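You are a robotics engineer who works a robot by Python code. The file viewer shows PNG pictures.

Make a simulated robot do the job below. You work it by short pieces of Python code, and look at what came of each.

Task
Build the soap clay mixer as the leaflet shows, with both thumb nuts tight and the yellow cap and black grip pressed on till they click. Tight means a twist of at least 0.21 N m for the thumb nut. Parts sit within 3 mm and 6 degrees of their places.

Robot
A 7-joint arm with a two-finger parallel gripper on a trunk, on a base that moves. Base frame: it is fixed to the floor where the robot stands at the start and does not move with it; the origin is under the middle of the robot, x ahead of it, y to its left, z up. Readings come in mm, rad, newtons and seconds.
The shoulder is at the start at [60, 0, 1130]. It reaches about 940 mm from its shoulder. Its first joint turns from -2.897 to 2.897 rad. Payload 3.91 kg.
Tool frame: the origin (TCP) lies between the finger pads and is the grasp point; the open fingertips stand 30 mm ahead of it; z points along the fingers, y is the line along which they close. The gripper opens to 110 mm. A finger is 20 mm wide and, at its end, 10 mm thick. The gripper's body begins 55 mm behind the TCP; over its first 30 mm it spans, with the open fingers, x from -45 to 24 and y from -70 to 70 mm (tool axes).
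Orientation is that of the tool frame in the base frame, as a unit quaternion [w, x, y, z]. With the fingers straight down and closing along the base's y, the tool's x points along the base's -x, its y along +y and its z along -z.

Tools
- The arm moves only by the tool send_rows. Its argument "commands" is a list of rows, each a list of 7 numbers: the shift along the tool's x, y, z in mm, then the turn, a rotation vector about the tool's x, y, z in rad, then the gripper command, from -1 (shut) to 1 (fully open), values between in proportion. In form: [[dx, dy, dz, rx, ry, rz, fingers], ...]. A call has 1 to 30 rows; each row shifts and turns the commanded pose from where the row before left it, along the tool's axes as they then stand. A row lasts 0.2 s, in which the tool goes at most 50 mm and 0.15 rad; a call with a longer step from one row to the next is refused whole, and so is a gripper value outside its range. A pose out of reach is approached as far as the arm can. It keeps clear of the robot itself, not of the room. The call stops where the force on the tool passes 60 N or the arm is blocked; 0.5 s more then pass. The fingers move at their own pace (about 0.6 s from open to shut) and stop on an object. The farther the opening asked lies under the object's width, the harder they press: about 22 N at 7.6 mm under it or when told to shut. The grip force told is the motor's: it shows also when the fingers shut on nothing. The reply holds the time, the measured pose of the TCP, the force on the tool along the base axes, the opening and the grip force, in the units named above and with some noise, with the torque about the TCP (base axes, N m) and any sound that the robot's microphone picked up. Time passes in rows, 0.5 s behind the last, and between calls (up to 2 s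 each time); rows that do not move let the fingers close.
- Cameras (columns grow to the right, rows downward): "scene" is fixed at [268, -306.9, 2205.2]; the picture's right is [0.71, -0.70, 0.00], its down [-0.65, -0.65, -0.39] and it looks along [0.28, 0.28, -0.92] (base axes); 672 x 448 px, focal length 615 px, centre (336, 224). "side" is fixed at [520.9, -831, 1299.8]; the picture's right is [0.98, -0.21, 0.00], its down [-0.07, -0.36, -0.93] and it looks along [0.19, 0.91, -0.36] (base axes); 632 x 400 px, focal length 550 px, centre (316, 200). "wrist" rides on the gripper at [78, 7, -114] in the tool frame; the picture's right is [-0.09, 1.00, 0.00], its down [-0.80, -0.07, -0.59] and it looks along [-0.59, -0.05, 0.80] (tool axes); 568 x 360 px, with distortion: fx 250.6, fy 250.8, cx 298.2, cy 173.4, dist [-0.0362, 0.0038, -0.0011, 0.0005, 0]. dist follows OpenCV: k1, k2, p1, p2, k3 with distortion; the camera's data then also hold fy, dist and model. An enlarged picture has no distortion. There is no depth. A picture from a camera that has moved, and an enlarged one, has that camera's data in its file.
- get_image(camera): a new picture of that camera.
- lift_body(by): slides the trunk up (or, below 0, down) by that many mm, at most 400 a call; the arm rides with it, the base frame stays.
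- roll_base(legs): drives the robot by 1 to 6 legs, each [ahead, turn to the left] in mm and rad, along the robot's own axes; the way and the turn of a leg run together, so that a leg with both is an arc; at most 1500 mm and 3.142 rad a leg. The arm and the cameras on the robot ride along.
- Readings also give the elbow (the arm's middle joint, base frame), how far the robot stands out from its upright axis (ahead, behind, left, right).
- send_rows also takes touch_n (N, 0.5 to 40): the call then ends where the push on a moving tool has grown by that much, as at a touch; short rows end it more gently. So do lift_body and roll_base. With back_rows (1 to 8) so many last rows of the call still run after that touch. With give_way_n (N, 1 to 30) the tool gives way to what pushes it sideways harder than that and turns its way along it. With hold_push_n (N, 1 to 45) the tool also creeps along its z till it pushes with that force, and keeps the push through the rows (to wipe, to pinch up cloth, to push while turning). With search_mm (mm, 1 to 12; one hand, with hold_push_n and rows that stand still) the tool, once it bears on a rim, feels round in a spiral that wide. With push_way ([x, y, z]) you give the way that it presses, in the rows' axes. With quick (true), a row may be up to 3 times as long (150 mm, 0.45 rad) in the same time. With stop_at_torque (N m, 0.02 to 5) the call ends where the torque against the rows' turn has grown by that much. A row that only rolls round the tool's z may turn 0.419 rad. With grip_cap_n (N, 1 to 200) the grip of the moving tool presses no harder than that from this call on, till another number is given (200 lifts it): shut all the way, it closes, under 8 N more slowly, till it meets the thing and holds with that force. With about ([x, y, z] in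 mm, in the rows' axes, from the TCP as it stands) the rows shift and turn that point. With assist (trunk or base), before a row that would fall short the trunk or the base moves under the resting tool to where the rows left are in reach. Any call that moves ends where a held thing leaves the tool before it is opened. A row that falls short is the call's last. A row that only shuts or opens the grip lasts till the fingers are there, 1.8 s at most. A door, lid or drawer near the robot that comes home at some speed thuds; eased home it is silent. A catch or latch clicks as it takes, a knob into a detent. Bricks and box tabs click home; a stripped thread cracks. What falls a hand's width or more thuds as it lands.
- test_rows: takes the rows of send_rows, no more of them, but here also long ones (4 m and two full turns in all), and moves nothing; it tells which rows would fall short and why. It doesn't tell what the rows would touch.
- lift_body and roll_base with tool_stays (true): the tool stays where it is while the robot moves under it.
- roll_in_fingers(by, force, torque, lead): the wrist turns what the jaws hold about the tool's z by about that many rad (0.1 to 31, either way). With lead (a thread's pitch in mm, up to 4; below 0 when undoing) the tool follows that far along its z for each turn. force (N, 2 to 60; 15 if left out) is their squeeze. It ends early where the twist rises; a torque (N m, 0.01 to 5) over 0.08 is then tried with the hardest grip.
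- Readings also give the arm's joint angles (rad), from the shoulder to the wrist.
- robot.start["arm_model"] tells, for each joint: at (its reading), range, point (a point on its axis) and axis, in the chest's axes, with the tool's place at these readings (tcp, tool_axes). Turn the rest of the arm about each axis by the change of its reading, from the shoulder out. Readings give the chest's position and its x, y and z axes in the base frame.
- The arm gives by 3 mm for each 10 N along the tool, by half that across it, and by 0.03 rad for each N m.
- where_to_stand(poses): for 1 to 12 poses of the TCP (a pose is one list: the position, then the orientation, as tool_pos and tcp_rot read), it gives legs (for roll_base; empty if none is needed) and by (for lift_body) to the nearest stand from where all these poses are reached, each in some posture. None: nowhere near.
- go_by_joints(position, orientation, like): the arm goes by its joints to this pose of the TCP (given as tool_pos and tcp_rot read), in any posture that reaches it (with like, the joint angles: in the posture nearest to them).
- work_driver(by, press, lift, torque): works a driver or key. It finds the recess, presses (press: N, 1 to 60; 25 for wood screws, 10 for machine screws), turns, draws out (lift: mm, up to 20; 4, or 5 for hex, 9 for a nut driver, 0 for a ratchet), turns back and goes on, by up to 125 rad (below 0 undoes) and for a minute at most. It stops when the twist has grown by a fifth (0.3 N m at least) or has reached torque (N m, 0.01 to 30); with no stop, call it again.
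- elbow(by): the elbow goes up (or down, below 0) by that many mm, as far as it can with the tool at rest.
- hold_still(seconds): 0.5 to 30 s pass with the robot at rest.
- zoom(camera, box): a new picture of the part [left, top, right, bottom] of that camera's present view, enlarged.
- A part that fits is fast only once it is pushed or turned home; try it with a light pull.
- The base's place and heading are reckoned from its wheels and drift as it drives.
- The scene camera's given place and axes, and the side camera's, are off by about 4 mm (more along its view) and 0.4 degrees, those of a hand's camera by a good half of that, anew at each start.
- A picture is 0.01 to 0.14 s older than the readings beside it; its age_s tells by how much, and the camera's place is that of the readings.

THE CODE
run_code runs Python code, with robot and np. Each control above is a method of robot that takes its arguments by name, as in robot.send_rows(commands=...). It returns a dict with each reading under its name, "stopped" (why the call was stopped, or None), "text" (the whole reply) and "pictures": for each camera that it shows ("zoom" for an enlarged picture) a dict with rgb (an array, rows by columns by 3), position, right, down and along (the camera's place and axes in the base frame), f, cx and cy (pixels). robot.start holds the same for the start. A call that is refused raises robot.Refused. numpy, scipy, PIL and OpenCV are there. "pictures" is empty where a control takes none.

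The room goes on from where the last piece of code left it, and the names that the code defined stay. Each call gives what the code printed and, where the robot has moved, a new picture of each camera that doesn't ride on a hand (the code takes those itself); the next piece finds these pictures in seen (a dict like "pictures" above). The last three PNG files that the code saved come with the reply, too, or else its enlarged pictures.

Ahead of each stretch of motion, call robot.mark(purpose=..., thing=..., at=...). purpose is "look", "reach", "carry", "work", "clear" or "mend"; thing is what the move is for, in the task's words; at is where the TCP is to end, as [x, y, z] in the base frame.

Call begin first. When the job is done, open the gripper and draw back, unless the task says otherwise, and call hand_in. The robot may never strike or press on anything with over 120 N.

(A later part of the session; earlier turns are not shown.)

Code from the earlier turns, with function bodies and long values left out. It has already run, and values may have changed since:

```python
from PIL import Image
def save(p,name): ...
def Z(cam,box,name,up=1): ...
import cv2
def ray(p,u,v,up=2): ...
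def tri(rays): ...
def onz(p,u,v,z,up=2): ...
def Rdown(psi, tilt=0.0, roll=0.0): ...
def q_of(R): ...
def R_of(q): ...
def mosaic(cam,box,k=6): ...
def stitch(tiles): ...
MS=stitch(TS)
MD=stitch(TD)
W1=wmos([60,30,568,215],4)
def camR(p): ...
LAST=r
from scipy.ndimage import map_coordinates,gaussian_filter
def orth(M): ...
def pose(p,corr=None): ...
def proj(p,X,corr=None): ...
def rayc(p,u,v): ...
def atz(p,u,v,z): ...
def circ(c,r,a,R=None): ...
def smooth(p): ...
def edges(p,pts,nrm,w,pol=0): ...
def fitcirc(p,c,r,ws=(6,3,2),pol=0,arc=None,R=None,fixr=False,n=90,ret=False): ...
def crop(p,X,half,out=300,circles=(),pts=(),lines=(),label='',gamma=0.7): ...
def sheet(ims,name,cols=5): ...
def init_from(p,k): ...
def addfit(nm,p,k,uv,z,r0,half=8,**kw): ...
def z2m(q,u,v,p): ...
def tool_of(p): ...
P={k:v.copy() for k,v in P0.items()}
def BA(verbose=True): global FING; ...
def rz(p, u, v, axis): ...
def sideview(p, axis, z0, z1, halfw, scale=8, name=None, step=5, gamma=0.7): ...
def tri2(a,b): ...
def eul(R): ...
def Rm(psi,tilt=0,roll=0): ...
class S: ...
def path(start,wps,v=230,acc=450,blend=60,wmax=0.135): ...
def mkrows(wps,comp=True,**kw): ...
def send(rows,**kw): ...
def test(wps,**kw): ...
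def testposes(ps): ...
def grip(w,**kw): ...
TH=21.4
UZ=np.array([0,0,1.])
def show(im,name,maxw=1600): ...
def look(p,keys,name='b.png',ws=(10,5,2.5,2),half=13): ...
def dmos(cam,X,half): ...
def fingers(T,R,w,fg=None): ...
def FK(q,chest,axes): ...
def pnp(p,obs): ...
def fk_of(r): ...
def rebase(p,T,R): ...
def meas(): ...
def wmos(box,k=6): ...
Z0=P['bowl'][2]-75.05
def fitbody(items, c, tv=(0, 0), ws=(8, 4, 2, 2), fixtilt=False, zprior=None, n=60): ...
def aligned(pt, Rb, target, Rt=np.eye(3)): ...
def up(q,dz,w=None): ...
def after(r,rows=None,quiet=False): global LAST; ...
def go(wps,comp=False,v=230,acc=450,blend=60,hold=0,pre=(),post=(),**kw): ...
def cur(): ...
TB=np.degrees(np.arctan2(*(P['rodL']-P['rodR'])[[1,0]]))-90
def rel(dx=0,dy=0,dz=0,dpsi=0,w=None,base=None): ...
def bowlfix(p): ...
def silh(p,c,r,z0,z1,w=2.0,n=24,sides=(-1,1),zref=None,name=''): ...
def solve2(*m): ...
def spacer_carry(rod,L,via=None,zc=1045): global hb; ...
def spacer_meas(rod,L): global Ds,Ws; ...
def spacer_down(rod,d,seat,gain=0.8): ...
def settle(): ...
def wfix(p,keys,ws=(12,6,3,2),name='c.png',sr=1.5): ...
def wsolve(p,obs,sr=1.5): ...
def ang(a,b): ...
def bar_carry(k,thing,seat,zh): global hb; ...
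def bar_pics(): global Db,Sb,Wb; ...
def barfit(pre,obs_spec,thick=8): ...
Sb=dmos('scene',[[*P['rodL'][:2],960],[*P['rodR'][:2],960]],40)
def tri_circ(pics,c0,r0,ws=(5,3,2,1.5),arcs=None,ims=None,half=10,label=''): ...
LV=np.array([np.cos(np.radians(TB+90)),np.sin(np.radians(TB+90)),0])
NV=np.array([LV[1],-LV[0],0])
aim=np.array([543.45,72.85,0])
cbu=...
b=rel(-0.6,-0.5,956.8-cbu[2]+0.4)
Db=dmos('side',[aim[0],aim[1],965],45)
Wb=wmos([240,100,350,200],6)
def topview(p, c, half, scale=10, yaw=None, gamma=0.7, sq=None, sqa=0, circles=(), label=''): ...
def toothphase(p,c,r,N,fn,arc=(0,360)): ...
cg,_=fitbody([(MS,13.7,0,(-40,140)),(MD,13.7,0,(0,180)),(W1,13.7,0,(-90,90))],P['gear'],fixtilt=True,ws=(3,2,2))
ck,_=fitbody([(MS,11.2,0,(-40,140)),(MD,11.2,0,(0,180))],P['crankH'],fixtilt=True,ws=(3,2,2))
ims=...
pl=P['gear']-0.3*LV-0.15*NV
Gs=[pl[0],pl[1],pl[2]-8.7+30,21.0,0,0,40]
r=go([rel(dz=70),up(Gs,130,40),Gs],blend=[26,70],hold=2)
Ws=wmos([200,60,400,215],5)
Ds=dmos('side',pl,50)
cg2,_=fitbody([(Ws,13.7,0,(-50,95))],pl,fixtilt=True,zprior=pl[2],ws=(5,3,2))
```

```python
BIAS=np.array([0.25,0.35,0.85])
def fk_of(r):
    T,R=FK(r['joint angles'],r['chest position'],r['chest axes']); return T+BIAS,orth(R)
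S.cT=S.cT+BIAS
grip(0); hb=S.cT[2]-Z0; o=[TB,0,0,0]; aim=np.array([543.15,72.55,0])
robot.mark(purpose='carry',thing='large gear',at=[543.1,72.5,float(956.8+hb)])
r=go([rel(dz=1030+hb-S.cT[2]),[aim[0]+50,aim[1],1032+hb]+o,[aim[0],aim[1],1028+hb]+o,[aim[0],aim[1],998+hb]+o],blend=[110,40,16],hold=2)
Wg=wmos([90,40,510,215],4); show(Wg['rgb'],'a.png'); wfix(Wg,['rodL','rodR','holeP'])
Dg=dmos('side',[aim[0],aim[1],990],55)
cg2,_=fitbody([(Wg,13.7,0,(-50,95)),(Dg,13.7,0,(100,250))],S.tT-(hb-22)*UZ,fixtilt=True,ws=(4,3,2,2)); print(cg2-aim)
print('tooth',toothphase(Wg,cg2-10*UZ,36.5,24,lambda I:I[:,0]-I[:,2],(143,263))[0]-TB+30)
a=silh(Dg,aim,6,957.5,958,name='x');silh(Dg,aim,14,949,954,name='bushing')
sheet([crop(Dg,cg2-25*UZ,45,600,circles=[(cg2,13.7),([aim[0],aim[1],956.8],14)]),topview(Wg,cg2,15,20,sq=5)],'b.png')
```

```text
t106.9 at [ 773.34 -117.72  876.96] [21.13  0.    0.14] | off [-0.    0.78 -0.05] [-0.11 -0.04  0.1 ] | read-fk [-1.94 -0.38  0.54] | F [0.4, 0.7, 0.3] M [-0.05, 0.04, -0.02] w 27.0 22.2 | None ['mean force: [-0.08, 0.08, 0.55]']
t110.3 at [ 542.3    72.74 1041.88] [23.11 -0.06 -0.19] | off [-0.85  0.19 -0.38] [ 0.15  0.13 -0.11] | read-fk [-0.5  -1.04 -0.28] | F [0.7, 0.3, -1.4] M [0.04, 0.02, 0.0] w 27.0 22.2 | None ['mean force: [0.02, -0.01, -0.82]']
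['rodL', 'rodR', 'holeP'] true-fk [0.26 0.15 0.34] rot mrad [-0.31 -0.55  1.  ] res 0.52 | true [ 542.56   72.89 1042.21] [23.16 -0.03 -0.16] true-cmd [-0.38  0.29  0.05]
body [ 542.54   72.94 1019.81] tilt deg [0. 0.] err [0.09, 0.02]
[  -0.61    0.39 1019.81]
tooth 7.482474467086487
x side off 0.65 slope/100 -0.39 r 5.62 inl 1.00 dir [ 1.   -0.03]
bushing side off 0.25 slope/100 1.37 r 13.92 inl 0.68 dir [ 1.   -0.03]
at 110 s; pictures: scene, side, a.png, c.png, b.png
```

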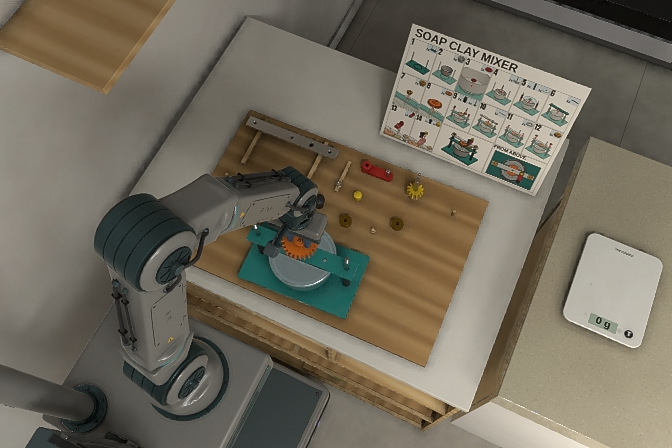

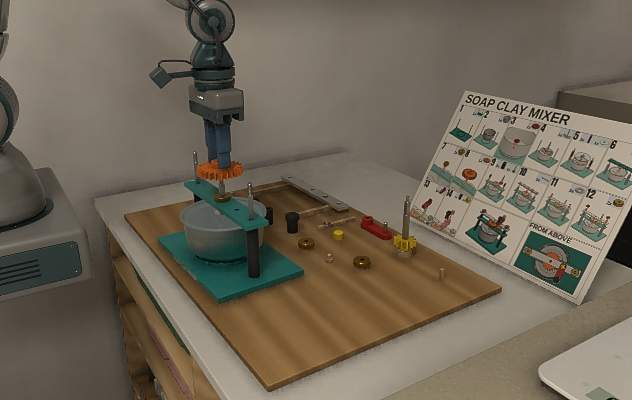

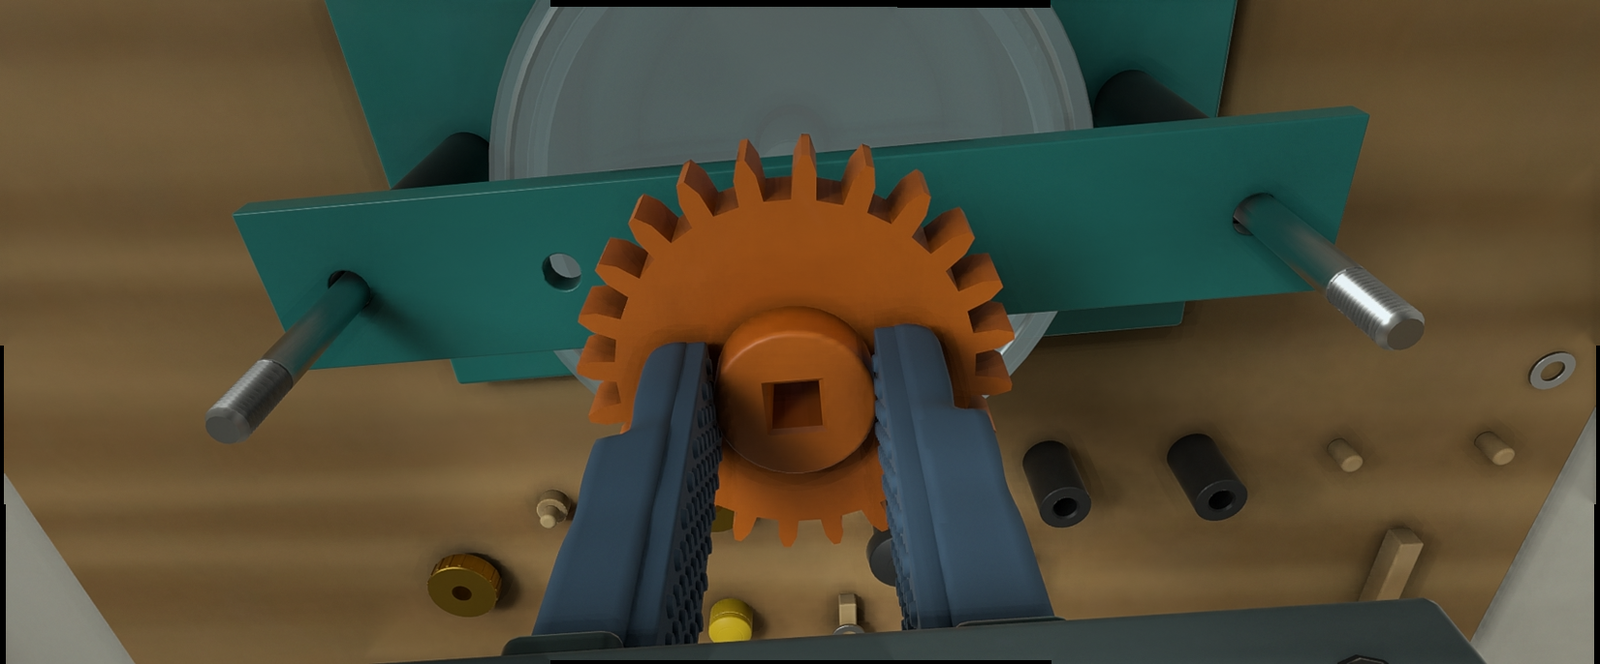

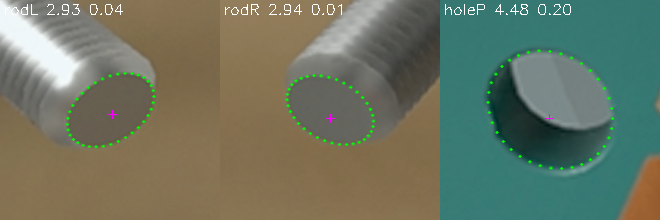

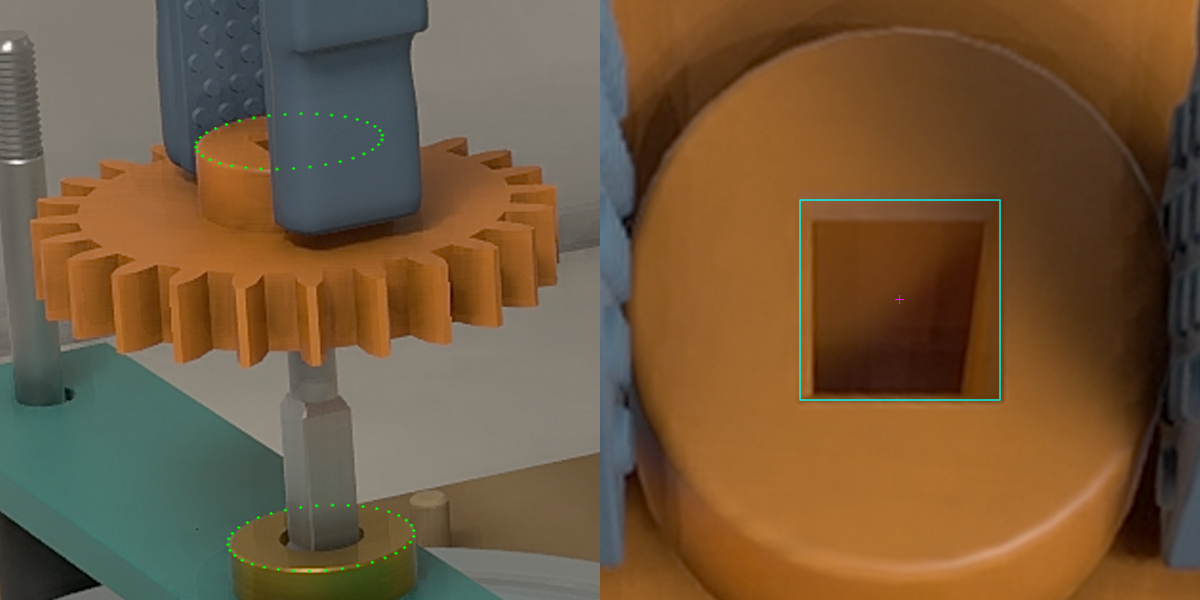

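```python
b=rel(0.6,-0.25,978.8-cg2[2])
r=go([up(b,37),up(b,-2.5)],v=22,acc=150,blend=2,touch_n=6); print(S.T[2]-b[2])
Dg=dmos('side',[aim[0],aim[1],965],55); Wg=wmos([200,60,400,200],5)
sheet([crop(p,[aim[0],aim[1],970],45,600) for p in(Dg,Wg)],'b.png')
```

```text
t113.2 at [ 544.11   71.94 1000.81] [22.98 -0.05 -0.15] | off [ 0.57 -0.41  0.  ] [ 0.08  0.08 -0.22] | read-fk [0.09 0.66 0.29] | F [0.4, -0.6, 1.1] M [-0.07, -0.01, 0.02] w 27.0 22.5 | stopped in row 11: the force on the tool changed by as much as was asked; the commanded pose now lies on the row's line, as far along as the tool got []
-0.3393934669114742
at 113 s; pictures: scene, side, b.png
```

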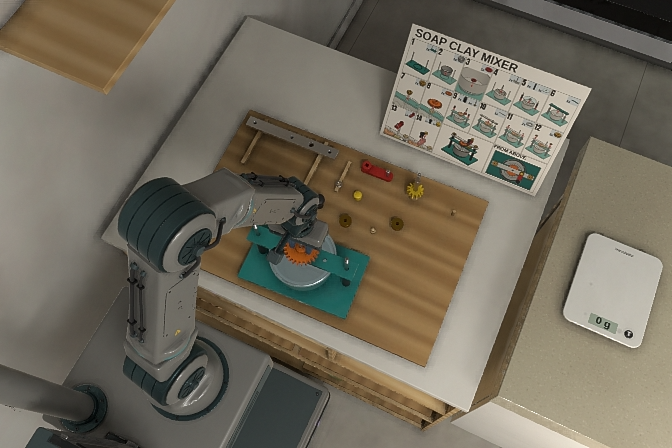

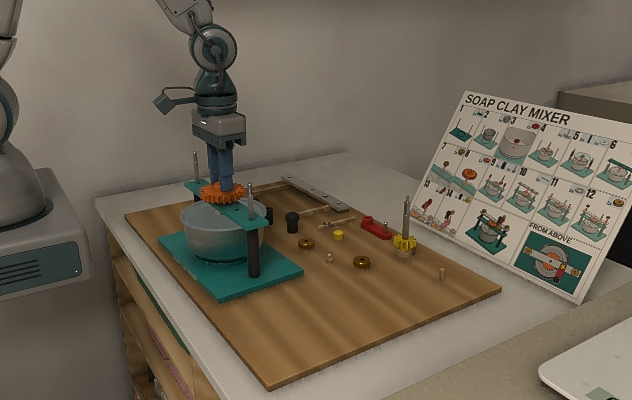

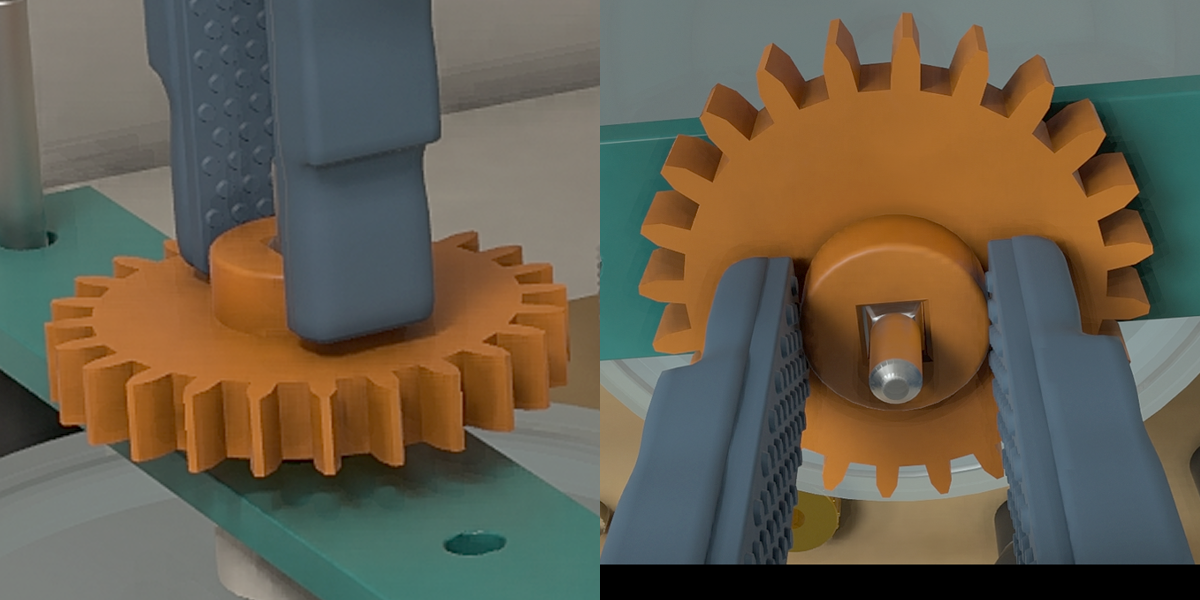

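```python
robot.mark(purpose='clear',thing='large gear',at=[543,73,1055])
grip(38)
def short_pick(k,via):
    pl=P[k]; Gs=[pl[0],pl[1],pl[2]-16+30,TB,0,0,32]
    robot.mark(purpose='reach',thing='short spacer',at=[float(x) for x in Gs[:3]])
    r=go([rel(dz=1058-S.cT[2]),up(Gs,via,32),Gs],blend=[24,55],hold=1)
    Ws=wmos([240,100,350,200],5); c,r_,e=fitcirc(Ws,pl,10,ws=(14,8,4,2)); dd=S.R.T@(c-S.T); print('in tool',dd,r_,e); return np.abs(dd[:2]).max()<2.2 and e<0.5
if short_pick('short1',170):
    r=spacer_carry(P['rodL'],34,zc=1038); d,sl=spacer_meas(P['rodL'],34)
```

```text
t113.8 at [ 544.13   72.64 1000.9 ] [23.09 -0.05 -0.15] | off [0.45 0.39 0.09] [ 0.07  0.06 -0.06] | read-fk [0.07 0.06 0.1 ] | F [0.0, 0.7, -1.0] M [0.0, 0.0, 0.01] w 38.0 0.0 | None ['mean force: [-0.39, 0.07, 0.4]']
t116.6 at [617.63 271.84 879.96] [23.39  0.1  -0.05] | off [ 0.86  0.34 -0.57] [ 0.08 -0.07  0.17] | read-fk [-0.63 -0.44 -1.26] | F [0.5, 0.0, -0.2] M [0.0, -0.03, 0.01] w 32.0 0.0 | None []
in tool [ 1.2  -0.28 13.43] 9.895955779832214 0.04016281676133653
t117.1 at [617.66 271.84 880.01] [23.39  0.1  -0.05] | off [ 0.67  0.26 -0.37] [ 0.07 -0.06  0.14] | read-fk [-0.66 -0.34 -1.41] | F [0.0, -0.3, 0.4] M [0.0, -0.04, -0.01] w 19.1 22.0 | None ['mean force: [-0.29, -0.12, 0.08]']
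t119.5 at [ 501.02  169.48 1067.17] [23.46  0.09 -0.04] | off [-0.53 -0.16 -0.25] [ 0.07 -0.06  0.24] | read-fk [-0.32 -0.78 -0.47] | F [-0.1, -0.6, -0.3] M [0.0, -0.03, 0.01] w 19.2 21.7 | None []
rod side off 0.01 slope/100 -0.14 r 3.90 inl 1.00 dir [1.   0.02]
rod wrist off -0.05 slope/100 0.11 r 4.00 inl 0.96 dir [ 0.32 -0.95]
spacer side off -1.44 slope/100 0.10 r 9.86 inl 0.90 dir [1.   0.02]
spacer wrist off 0.36 slope/100 1.21 r 10.35 inl 0.62 dir [ 0.32 -0.95]
spacer bottom - rod [-1.44 -0.92] lean per 100 [ 0.12 -1.24]
at 120 s; pictures: scene, side, a.png
```

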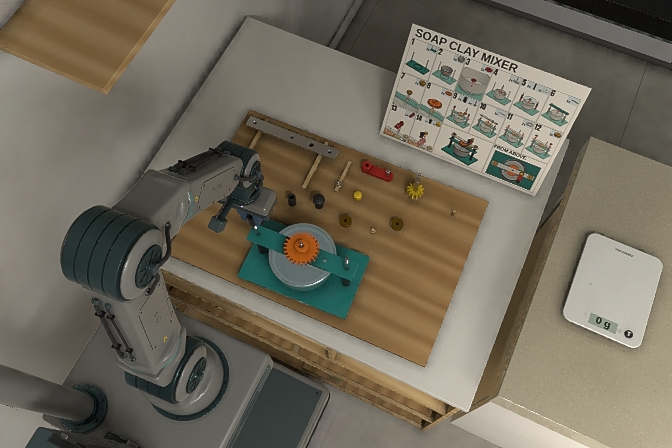

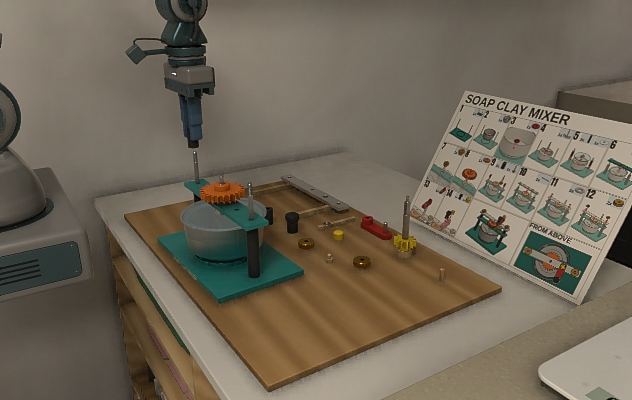

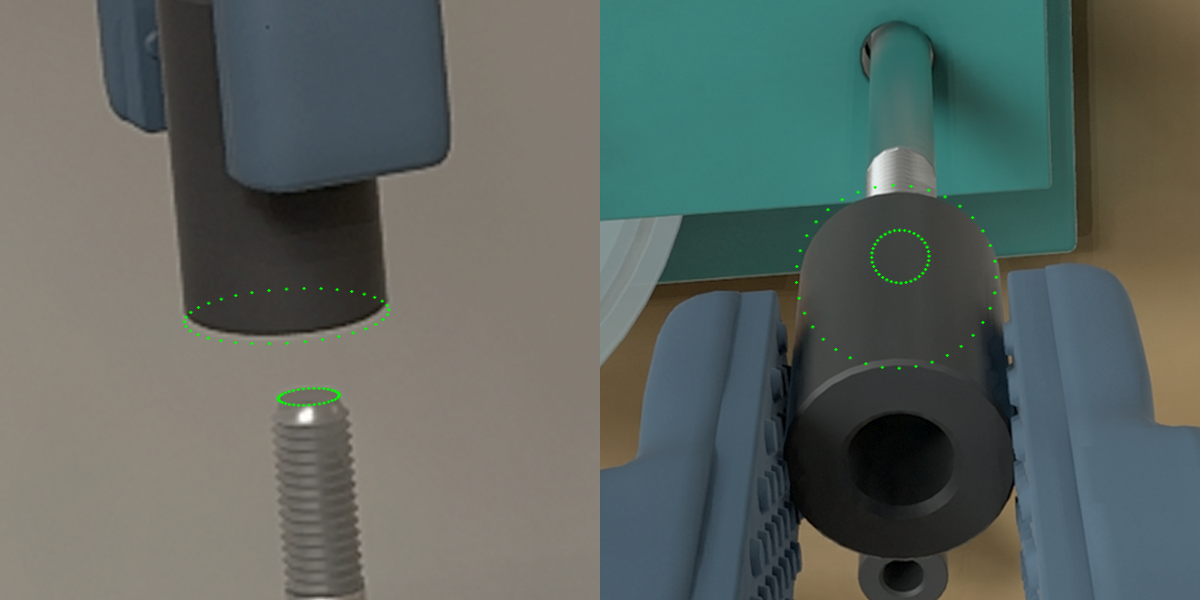

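```python
ZT=948.8
def short_down(rod,d,gain=0.8):
    b=rel(-d[0]*gain,-d[1]*gain); b[2]=ZT+hb
    r=go([up(b,65),up(b,-2.5)],v=25,acc=200,blend=2,touch_n=6); print('above seat',S.T[2]-b[2]); return S.T[2]-b[2]
e=short_down(P['rodL'],np.array([-1.44,-0.55]))
if abs(e)<1.5:
    robot.mark(purpose='clear',thing='short spacer',at=[501,169,1055]); grip(32)
    if short_pick('short2',160):
        r=spacer_carry(P['rodR'],34,zc=1038); d,sl=spacer_meas(P['rodR'],34)
```

```text
t123.0 at [502.33 170.48 995.79] [23.63  0.22 -0.  ] | off [-0.25  0.45  1.94] [ 0.07 -0.19  0.36] | read-fk [-1.33 -0.98 -0.39] | F [0.3, -0.1, 7.0] M [-0.02, 0.01, 0.01] w 19.2 21.9 | None []
above seat -0.5561651623695525
t124.0 at [501.6  170.17 995.21] [23.63  0.09  0.  ] | off [-0.97  0.13  1.36] [ 0.02 -0.07  0.36] | read-fk [-0.6  -0.57  0.09] | F [-0.5, -0.3, -0.2] M [0.0, 0.01, 0.04] w 32.0 0.0 | None ['mean force: [0.19, 0.08, 0.23]']
t126.7 at [639.09 215.47 880.62] [22.96  0.09 -0.02] | off [ 0.6  -0.06  0.08] [ 0.05 -0.07 -0.26] | read-fk [-1.69 -0.37 -0.52] | F [-0.5, -0.7, 0.3] M [0.03, 0.01, 0.01] w 32.0 0.0 | None []
in tool [ 0.02  0.03 14.08] 9.931529733123236 0.1448358286825977
t127.2 at [639.09 215.57 880.62] [22.96  0.09 -0.02] | off [0.45 0.06 0.06] [ 0.04 -0.06 -0.21] | read-fk [-1.69 -0.27 -0.62] | F [1.1, -0.1, -0.2] M [0.0, 0.0, -0.01] w 18.9 21.9 | None ['mean force: [0.13, -0.11, 0.36]']
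t130.1 at [ 583.94  -23.65 1067.87] [23.02 -0.01 -0.06] | off [-0.44 -0.25  0.14] [ 0.05  0.03 -0.2 ] | read-fk [-0.44 -0.45 -0.17] | F [0.1, -1.0, 0.3] M [0.0, 0.0, 0.02] w 18.9 22.0 | None []
rod side off -0.06 slope/100 0.39 r 3.96 inl 0.98 dir [ 1.   -0.08]
rod wrist off -0.03 slope/100 0.12 r 4.02 inl 0.92 dir [ 0.31 -0.95]
spacer side off -0.01 slope/100 0.21 r 9.86 inl 0.92 dir [ 1.   -0.08]
spacer wrist off 0.43 slope/100 1.47 r 10.33 inl 0.74 dir [ 0.31 -0.95]
spacer bottom - rod [ 0.01 -0.48] lean per 100 [ 0.08 -1.52]
at 130 s; pictures: scene, side, a.png
```

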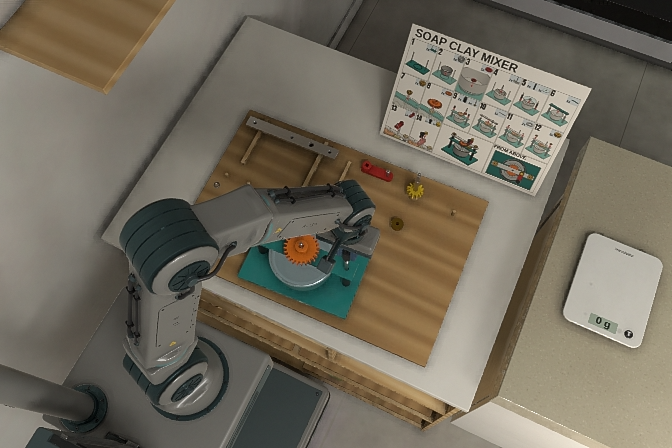

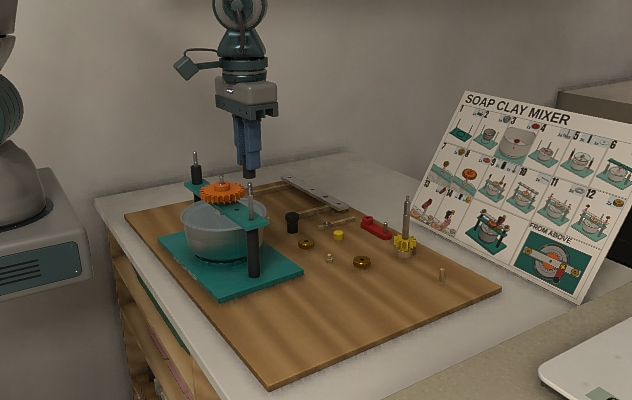

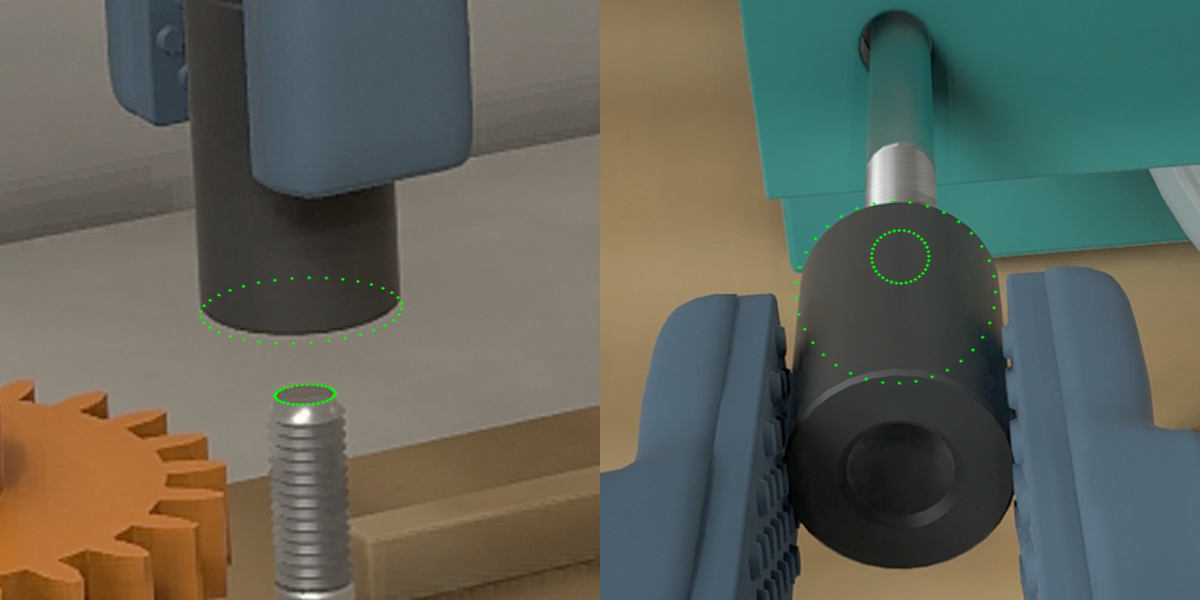

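```python
def short_down(rod,d,gain=0.8):
    b=rel(-d[0]*gain,-d[1]*gain); b[2]=ZT+hb
    r=go([up(b,65),up(b,-1.8)],v=25,acc=200,blend=2,touch_n=5); print('above seat',S.T[2]-b[2]); return S.T[2]-b[2]
e=short_down(P['rodR'],np.array([0,-0.2]))
if abs(e)<1.5:
    robot.mark(purpose='clear',thing='short spacer',at=[584,-23,1055]); grip(32)
    pl=P['pinion']; print(pl); Gs=[pl[0]+0.1,pl[1]-0.2,915,TH+0.3,0,0,28]
    robot.mark(purpose='reach',thing='pinion',at=[float(x) for x in Gs[:3]])
    r=go([rel(dz=1056-S.cT[2]),up(Gs,105,30),Gs],blend=[24,35],hold=2)
    Ws=wmos([200,60,400,215],5); Ds=dmos('side',pl-50*UZ,60)
    sheet([crop(p,pl-55*UZ,50,600,circles=[(pl,1.7),(pl-36*UZ,6),(pl-83.6*UZ,21)],lines=fingers(S.T,S.R,r['grip_width'])) for p in(Ds,Ws)],'b.png')
```

```text
t134.2 at [584.59 -24.13 996.33] [22.95  0.02  0.03] | off [ 0.33 -0.83  0.  ] [-0.02 -0.04 -0.24] | read-fk [-0.09  0.73 -1.63] | F [0.7, -0.3, 0.7] M [0.0, 0.02, 0.02] w 18.9 22.3 | stopped in row 16: the force on the tool changed by as much as was asked; the commanded pose now lies on the row's line, as far along as the tool got []
above seat -0.2991094581860807
t134.9 at [584.35 -24.01 995.55] [22.9  -0.06 -0.05] | off [ 0.   -0.5  -0.78] [ 0.02  0.08 -0.24] | read-fk [ 0.25  0.61 -0.95] | F [-0.1, -0.3, 0.3] M [-0.01, -0.03, -0.01] w 32.0 0.0 | None ['mean force: [-0.26, 0.04, 0.35]']
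[865.22  19.44 949.86]
t137.8 at [865.11  19.56 913.92] [21.99 -0.25 -0.01] | off [-0.21  0.32 -1.08] [-0.08  0.24  0.29] | read-fk [-0.11  1.14 -0.32] | F [-0.7, 0.6, -0.5] M [-0.01, 0.05, -0.03] w 28.1 0.2 | None ['mean force: [0.05, 0.49, -0.31]']
at 138 s; pictures: scene, side, b.png
```

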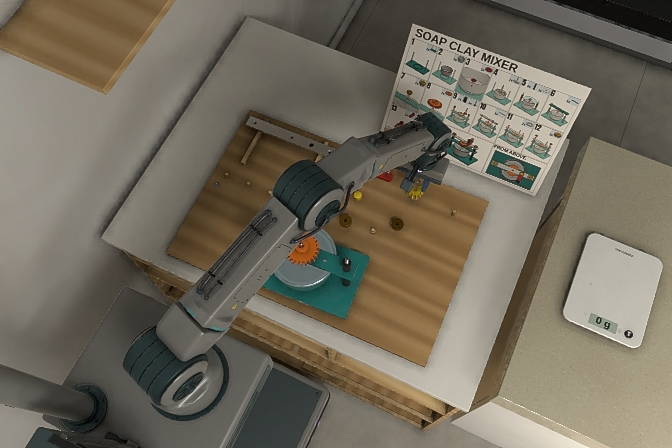

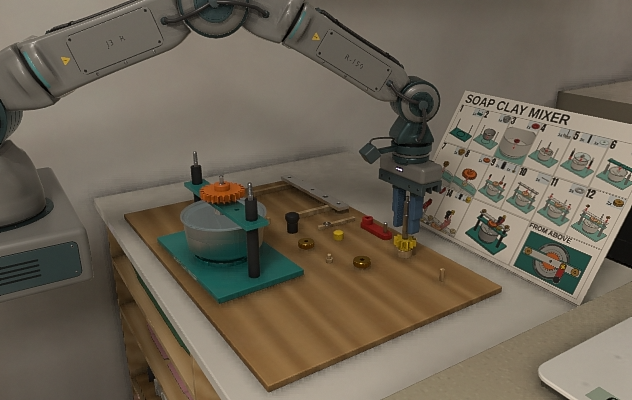

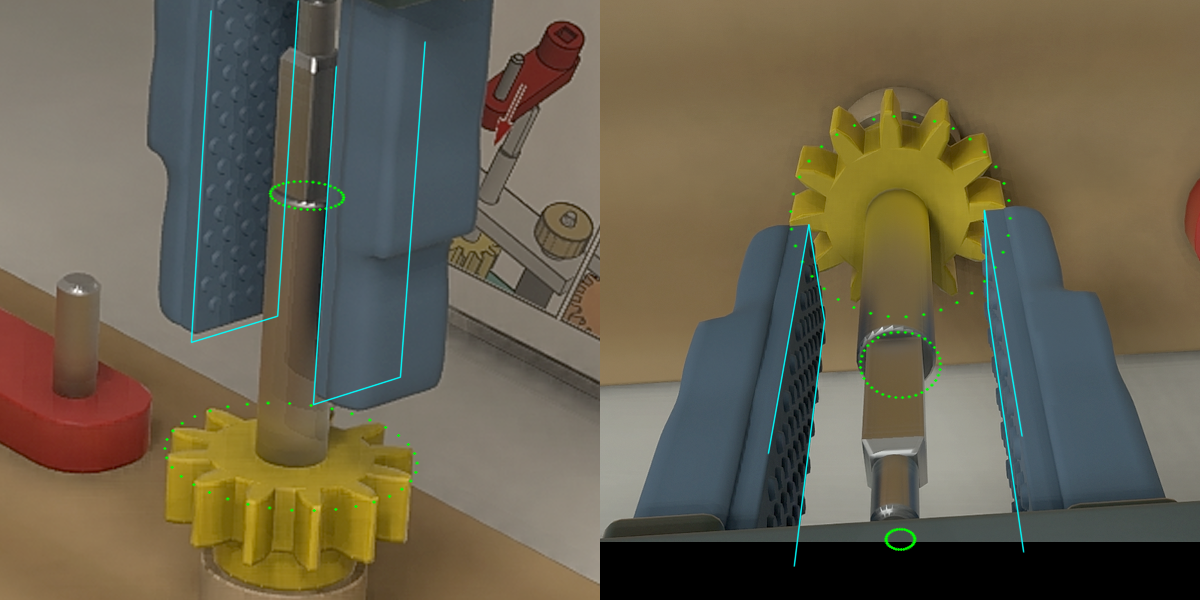

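```python
grip(0); hb=S.cT[2]-846.2; o=[TB,0,0,0]; aim=P['holeP'].copy()
robot.mark(purpose='carry',thing='pinion',at=[float(aim[0]),float(aim[1]),float(ZT+hb)])
r=go([rel(dz=130),[aim[0]+90,aim[1]+25,1005+hb]+o,[aim[0],aim[1],1005+hb]+o,[aim[0],aim[1],ZT+22+hb]+o],blend=[85,40,20],hold=2)
Wg=wmos([130,20,568,215],4); show(Wg['rgb'],'a.png'); wfix(Wg,['rodL','rodR','holeP'])
Dg=dmos('side',[aim[0]-10,aim[1],985],55); show(np.array(Image.fromarray(Dg['rgb']).resize((Dg['rgb'].shape[1]*2,Dg['rgb'].shape[0]*2),Image.LANCZOS)),'b.png')
```

```text
t138.4 at [865.72  20.2  914.62] [22.05 -0.15  0.03] | off [ 0.45  0.88 -0.11] [-0.07  0.08  0.29] | read-fk [-0.72  0.3  -0.92] | F [0.0, -0.3, -0.5] M [0.0, 0.02, 0.0] w 11.3 21.6 | None ['mean force: [0.21, -0.05, -0.2]']
t141.5 at [ 563.98   23.47 1038.91] [22.99 -0.02  0.06] | off [-0.3   0.64 -0.39] [-0.07 -0.   -0.23] | read-fk [-0.98  0.33 -2.21] | F [-0.4, -0.2, -0.8] M [0.02, 0.01, -0.03] w 11.3 22.3 | None ['mean force: [0.37, 0.47, -1.16]']
['rodL', 'rodR', 'holeP'] true-fk [0.31 0.16 0.61] rot mrad [ 1.93 -5.89  3.97] res 7.33 | true [ 564.29   23.64 1039.52] [23.22  0.33  0.09] true-cmd [0.08 0.64 0.32]
at 142 s; pictures: scene, side, a.png, c.png, b.png
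```

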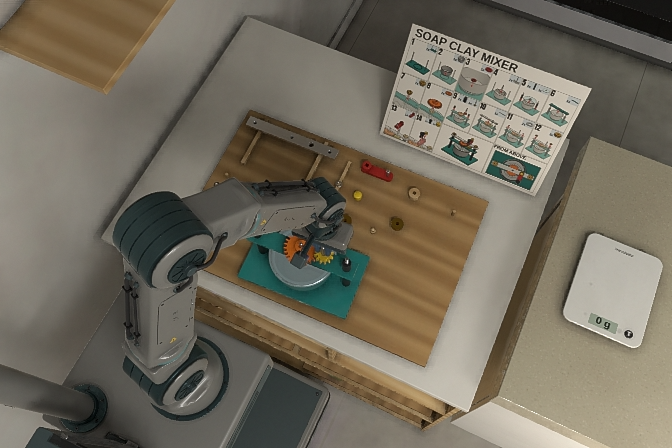

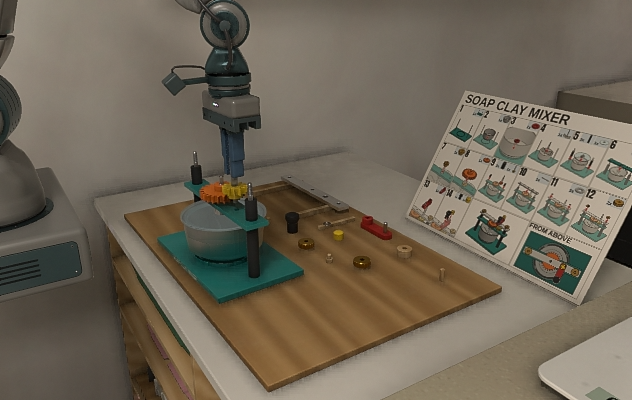

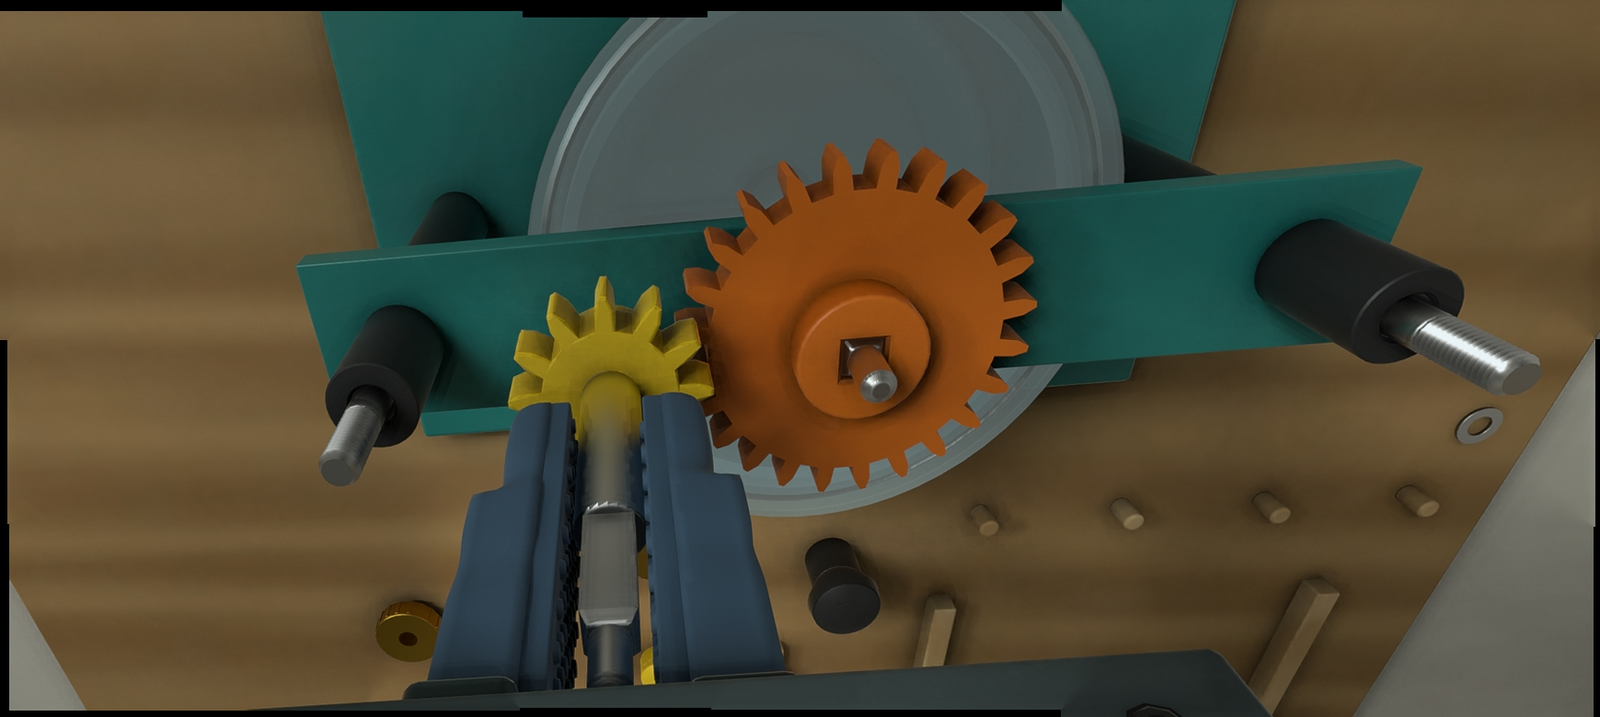

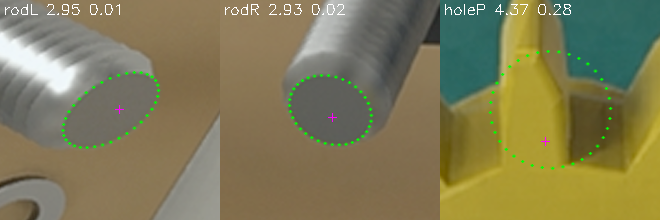

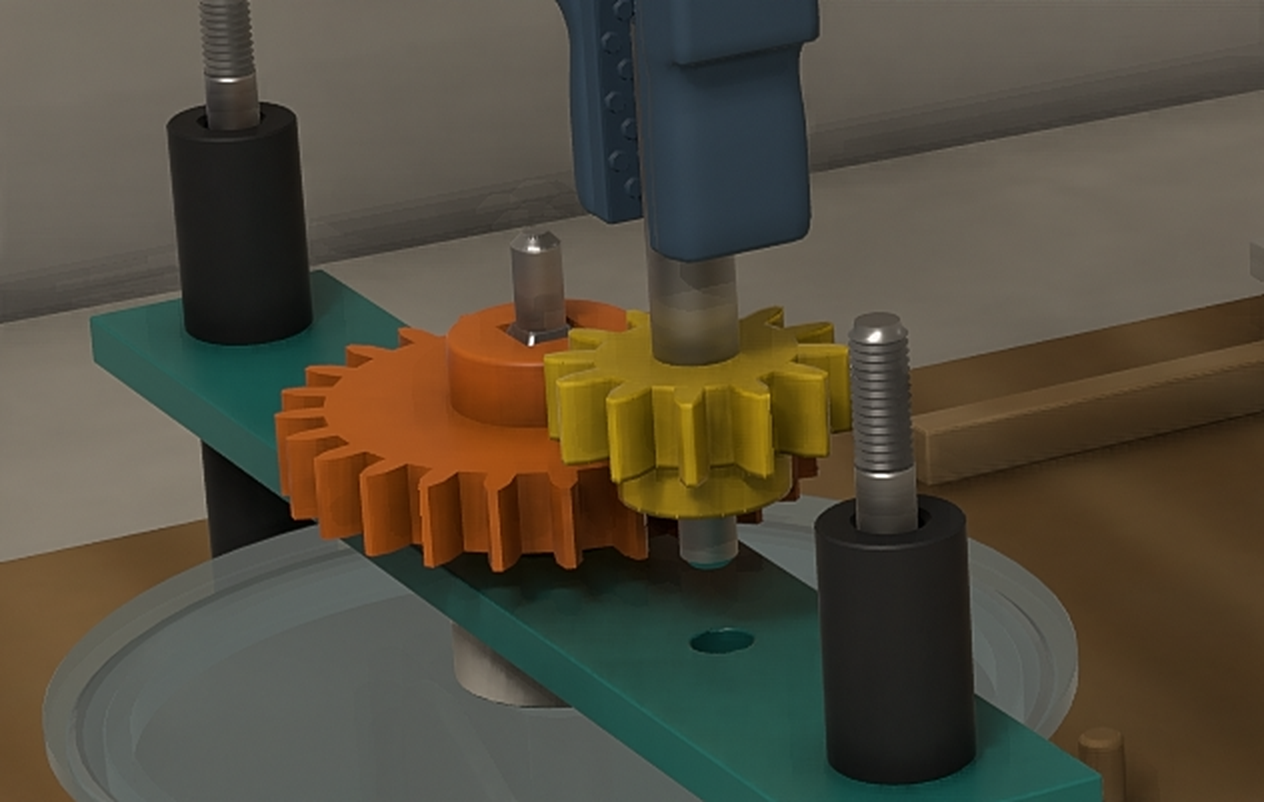

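```python
rebase(Wg,*fk_of(LAST)); wfix(Wg,['rodL','rodR','nut2'])
c,r_,e=fitcirc(Dg,P['holeP'],4.35,ws=(3,2,1.5)); print('hole now',c-P['holeP'],r_)
zt=S.tT[2]-hb+20
s1=silh(Dg,aim,4,zt-29.5,zt-25.5,w=2.2,name='stub'); s2=silh(Dg,aim,6,zt+1,zt+12,name='shaft')
cp,_=fitbody([(Wg,14.1,0,(130,280)),(Wg,6,0,(140,270)),(Dg,6,0,(190,350)),(Dg,12,-20,(200,340))],[S.tT[0],S.tT[1],zt],fixtilt=True,ws=(4,3,2,2)); print(cp-aim)
ctop,r_,e=fitcirc(Wg,[543.4,72.5,993.7],1.65,ws=(6,3,2)); print('paddle top',ctop,r_)
print('pinion tooth',toothphase(Wg,cp,18.5,12,lambda I:I[:,0]+I[:,1]-I[:,2],(128,248))[0]-TB+30,'gear tooth',toothphase(Wg,[ctop[0],ctop[1],968.7],36.5,24,lambda I:I[:,0]-I[:,2],(-30,90))[0]-TB+30)
sheet([topview(Wg,cp,25,10,circles=[6,14.1,20.5]),topview(Wg,[ctop[0],ctop[1],968.7],50,5,circles=[32,39]),crop(Dg,cp-20*UZ,25,500,circles=[(cp,6),(cp-20*UZ,12),(cp-30*UZ,4),(aim,4.35)])],'a.png')
```

```text
['rodL', 'rodR', 'nut2'] true-fk [-0.08  0.33  0.59] rot mrad [-1.2  -1.66  1.34] res 0.58 | true [ 563.9   23.8 1039.5] [23.07  0.04  0.16] true-cmd [-0.31  0.8   0.3 ]
hole now [ 0.01 -0.01  0.  ] 4.30412524245897
stub side off -0.96 slope/100 -3.94 r 3.99 inl 0.88 dir [ 1.   -0.05]
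shaft side off -1.06 slope/100 -0.32 r 5.94 inl 0.98 dir [ 1.   -0.05]
body [563.09  23.46 991.6 ] tilt deg [0. 0.] err [0.15, 0.13, 0.04, 0.29]
[-1.19  0.63 42.87]
paddle top [544.    73.09 993.7 ] 1.6848025922916225
pinion tooth 1.6996229160644276 gear tooth 7.185353087531748
at 142 s; pictures: c.png, a.png
```

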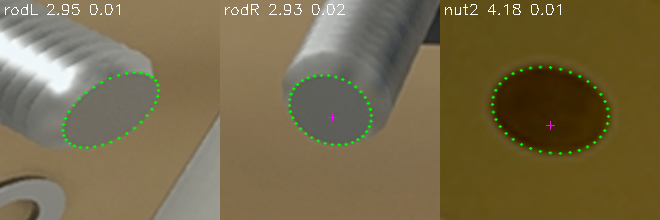

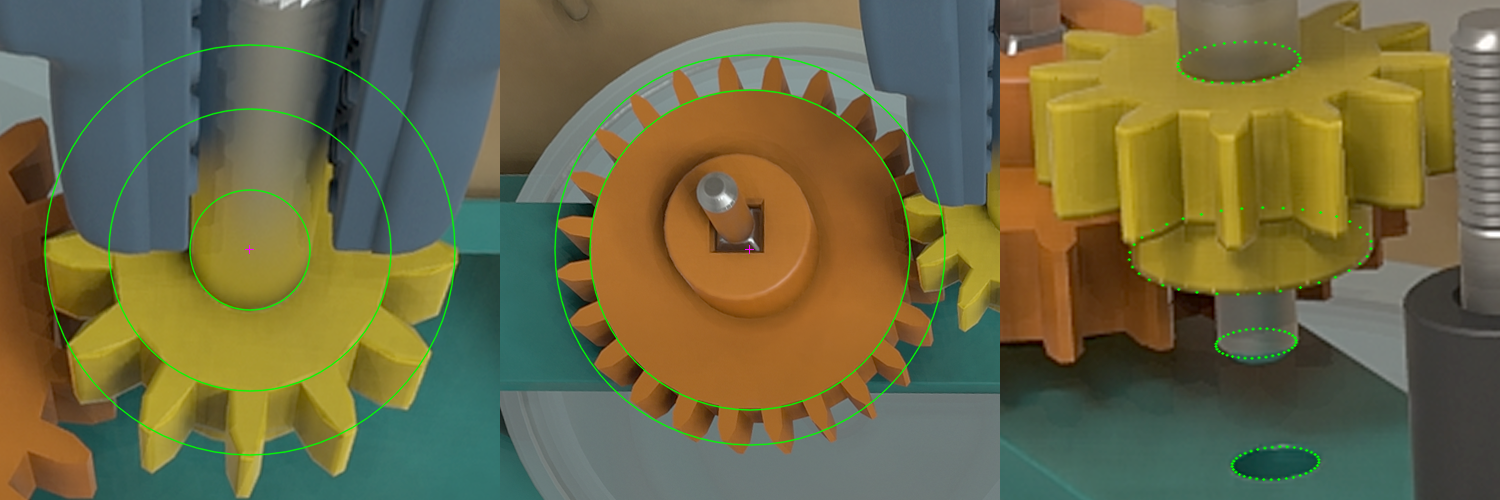

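```python
b=rel(0.85,-0.3,968.8-cp[2])
r=go([up(b,19),up(b,-2)],v=18,acc=150,blend=2,touch_n=5); print(S.T[2]-b[2])
Dg=dmos('side',[aim[0]-10,aim[1],975],55); Wg=wmos([200,60,450,200],5)
sheet([crop(p,[aim[0]-5,aim[1]+15,965],45,600) for p in(Dg,Wg)],'b.png')
```

```text
t143.9 at [ 565.05   22.99 1017.02] [23.09  0.04  0.13] | off [-0.   0.3  0. ] [-0.09 -0.09 -0.09] | read-fk [-1.95  0.31 -0.42] | F [-1.4, 1.3, 0.4] M [-0.01, 0.0, -0.03] w 11.3 22.2 | stopped in row 8: the force on the tool changed by as much as was asked; the commanded pose now lies on the row's line, as far along as the tool got []
0.6179972186383793
at 144 s; pictures: scene, side, b.png
```

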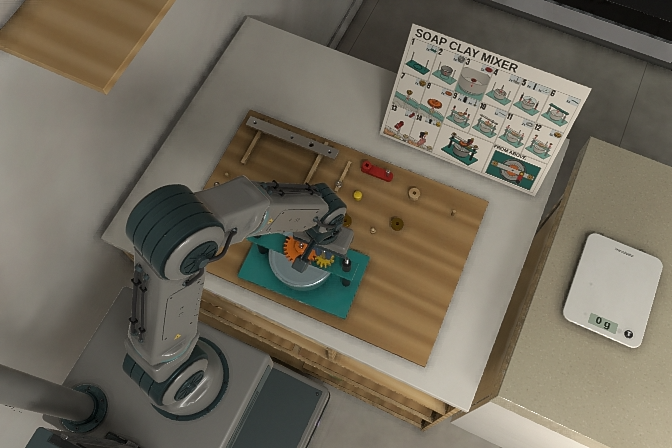

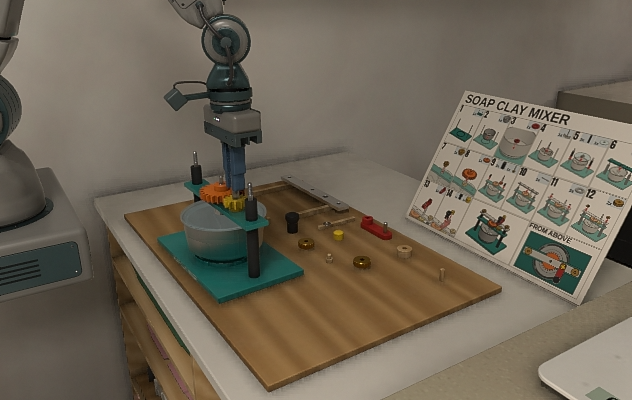

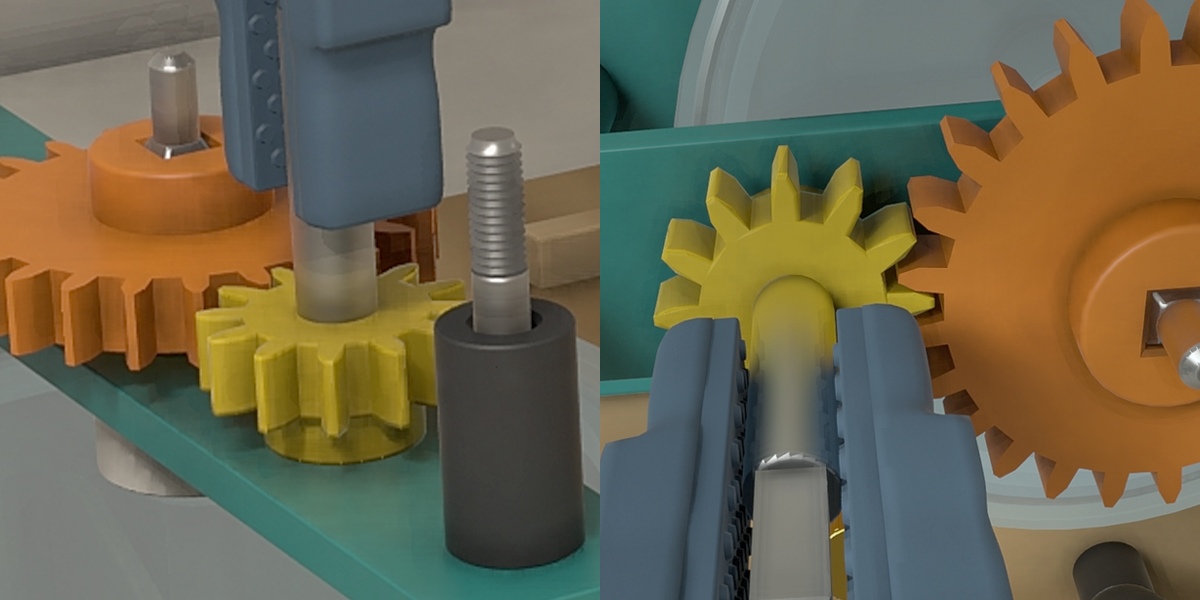

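```python
robot.mark(purpose='clear',thing='pinion',at=[565,23,1098])
grip(27)
pl=P['greyC']; at=ang(P['greyL'],P['greyR']); print(at)
Gs=[pl[0],pl[1],pl[2]-9.7+30,at,0,0,42]
robot.mark(purpose='reach',thing='grey bar',at=[float(x) for x in Gs[:3]])
r=go([rel(dz=1102-S.cT[2]),[670,190,1085,TB+50,0,0,40],up(Gs,70,42),Gs],blend=[22,80,45],hold=2)
Ws=wmos([150,0,450,215],4); wfix(Ws,['greyC','greyP']); 
Sb=dmos('scene',[[*P['rodL'][:2],1000],[*P['rodR'][:2],1000]],45); Db=dmos('side',[[*P['rodL'][:2],1010],[*P['rodR'][:2],990]],50); show(Sb['rgb'],'a.png')
sheet([crop(Ws,pl,45,600,circles=[(pl,4.5)],lines=fingers(S.tT,S.tR,r['grip_width'])),crop(Db,[555,48,1005],65,600)],'b.png')
```

```text
t144.5 at [ 564.85   22.83 1016.38] [23.08 -0.06  0.09] | off [-0.2   0.07 -0.64] [-0.07  0.04 -0.08] | read-fk [-1.75  0.47  0.12] | F [0.5, 0.7, 0.7] M [-0.01, -0.01, 0.0] w 27.1 0.0 | None ['mean force: [-0.11, 0.05, 0.23]']
111.2007519832489
t148.4 at [757.9  343.13 872.8 ] [111.13   0.01   0.06] | off [-0.49  0.53 -0.29] [ 0.03 -0.06 -0.07] | read-fk [-0.9   0.37 -0.1 ] | F [-0.4, 0.0, 0.5] M [0.0, 0.01, -0.02] w 42.5 0.1 | None ['mean force: [-0.47, -0.62, -0.16]']
['greyC', 'greyP'] true-fk [-0.72  1.02 -0.9 ] rot mrad [-0.14 -0.04  1.96] res 1.82 | true [757.18 344.15 871.9 ] [111.24  -0.     0.06] true-cmd [-1.09  1.42 -1.11]
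at 148 s; pictures: scene, side, c.png, a.png, b.png
```

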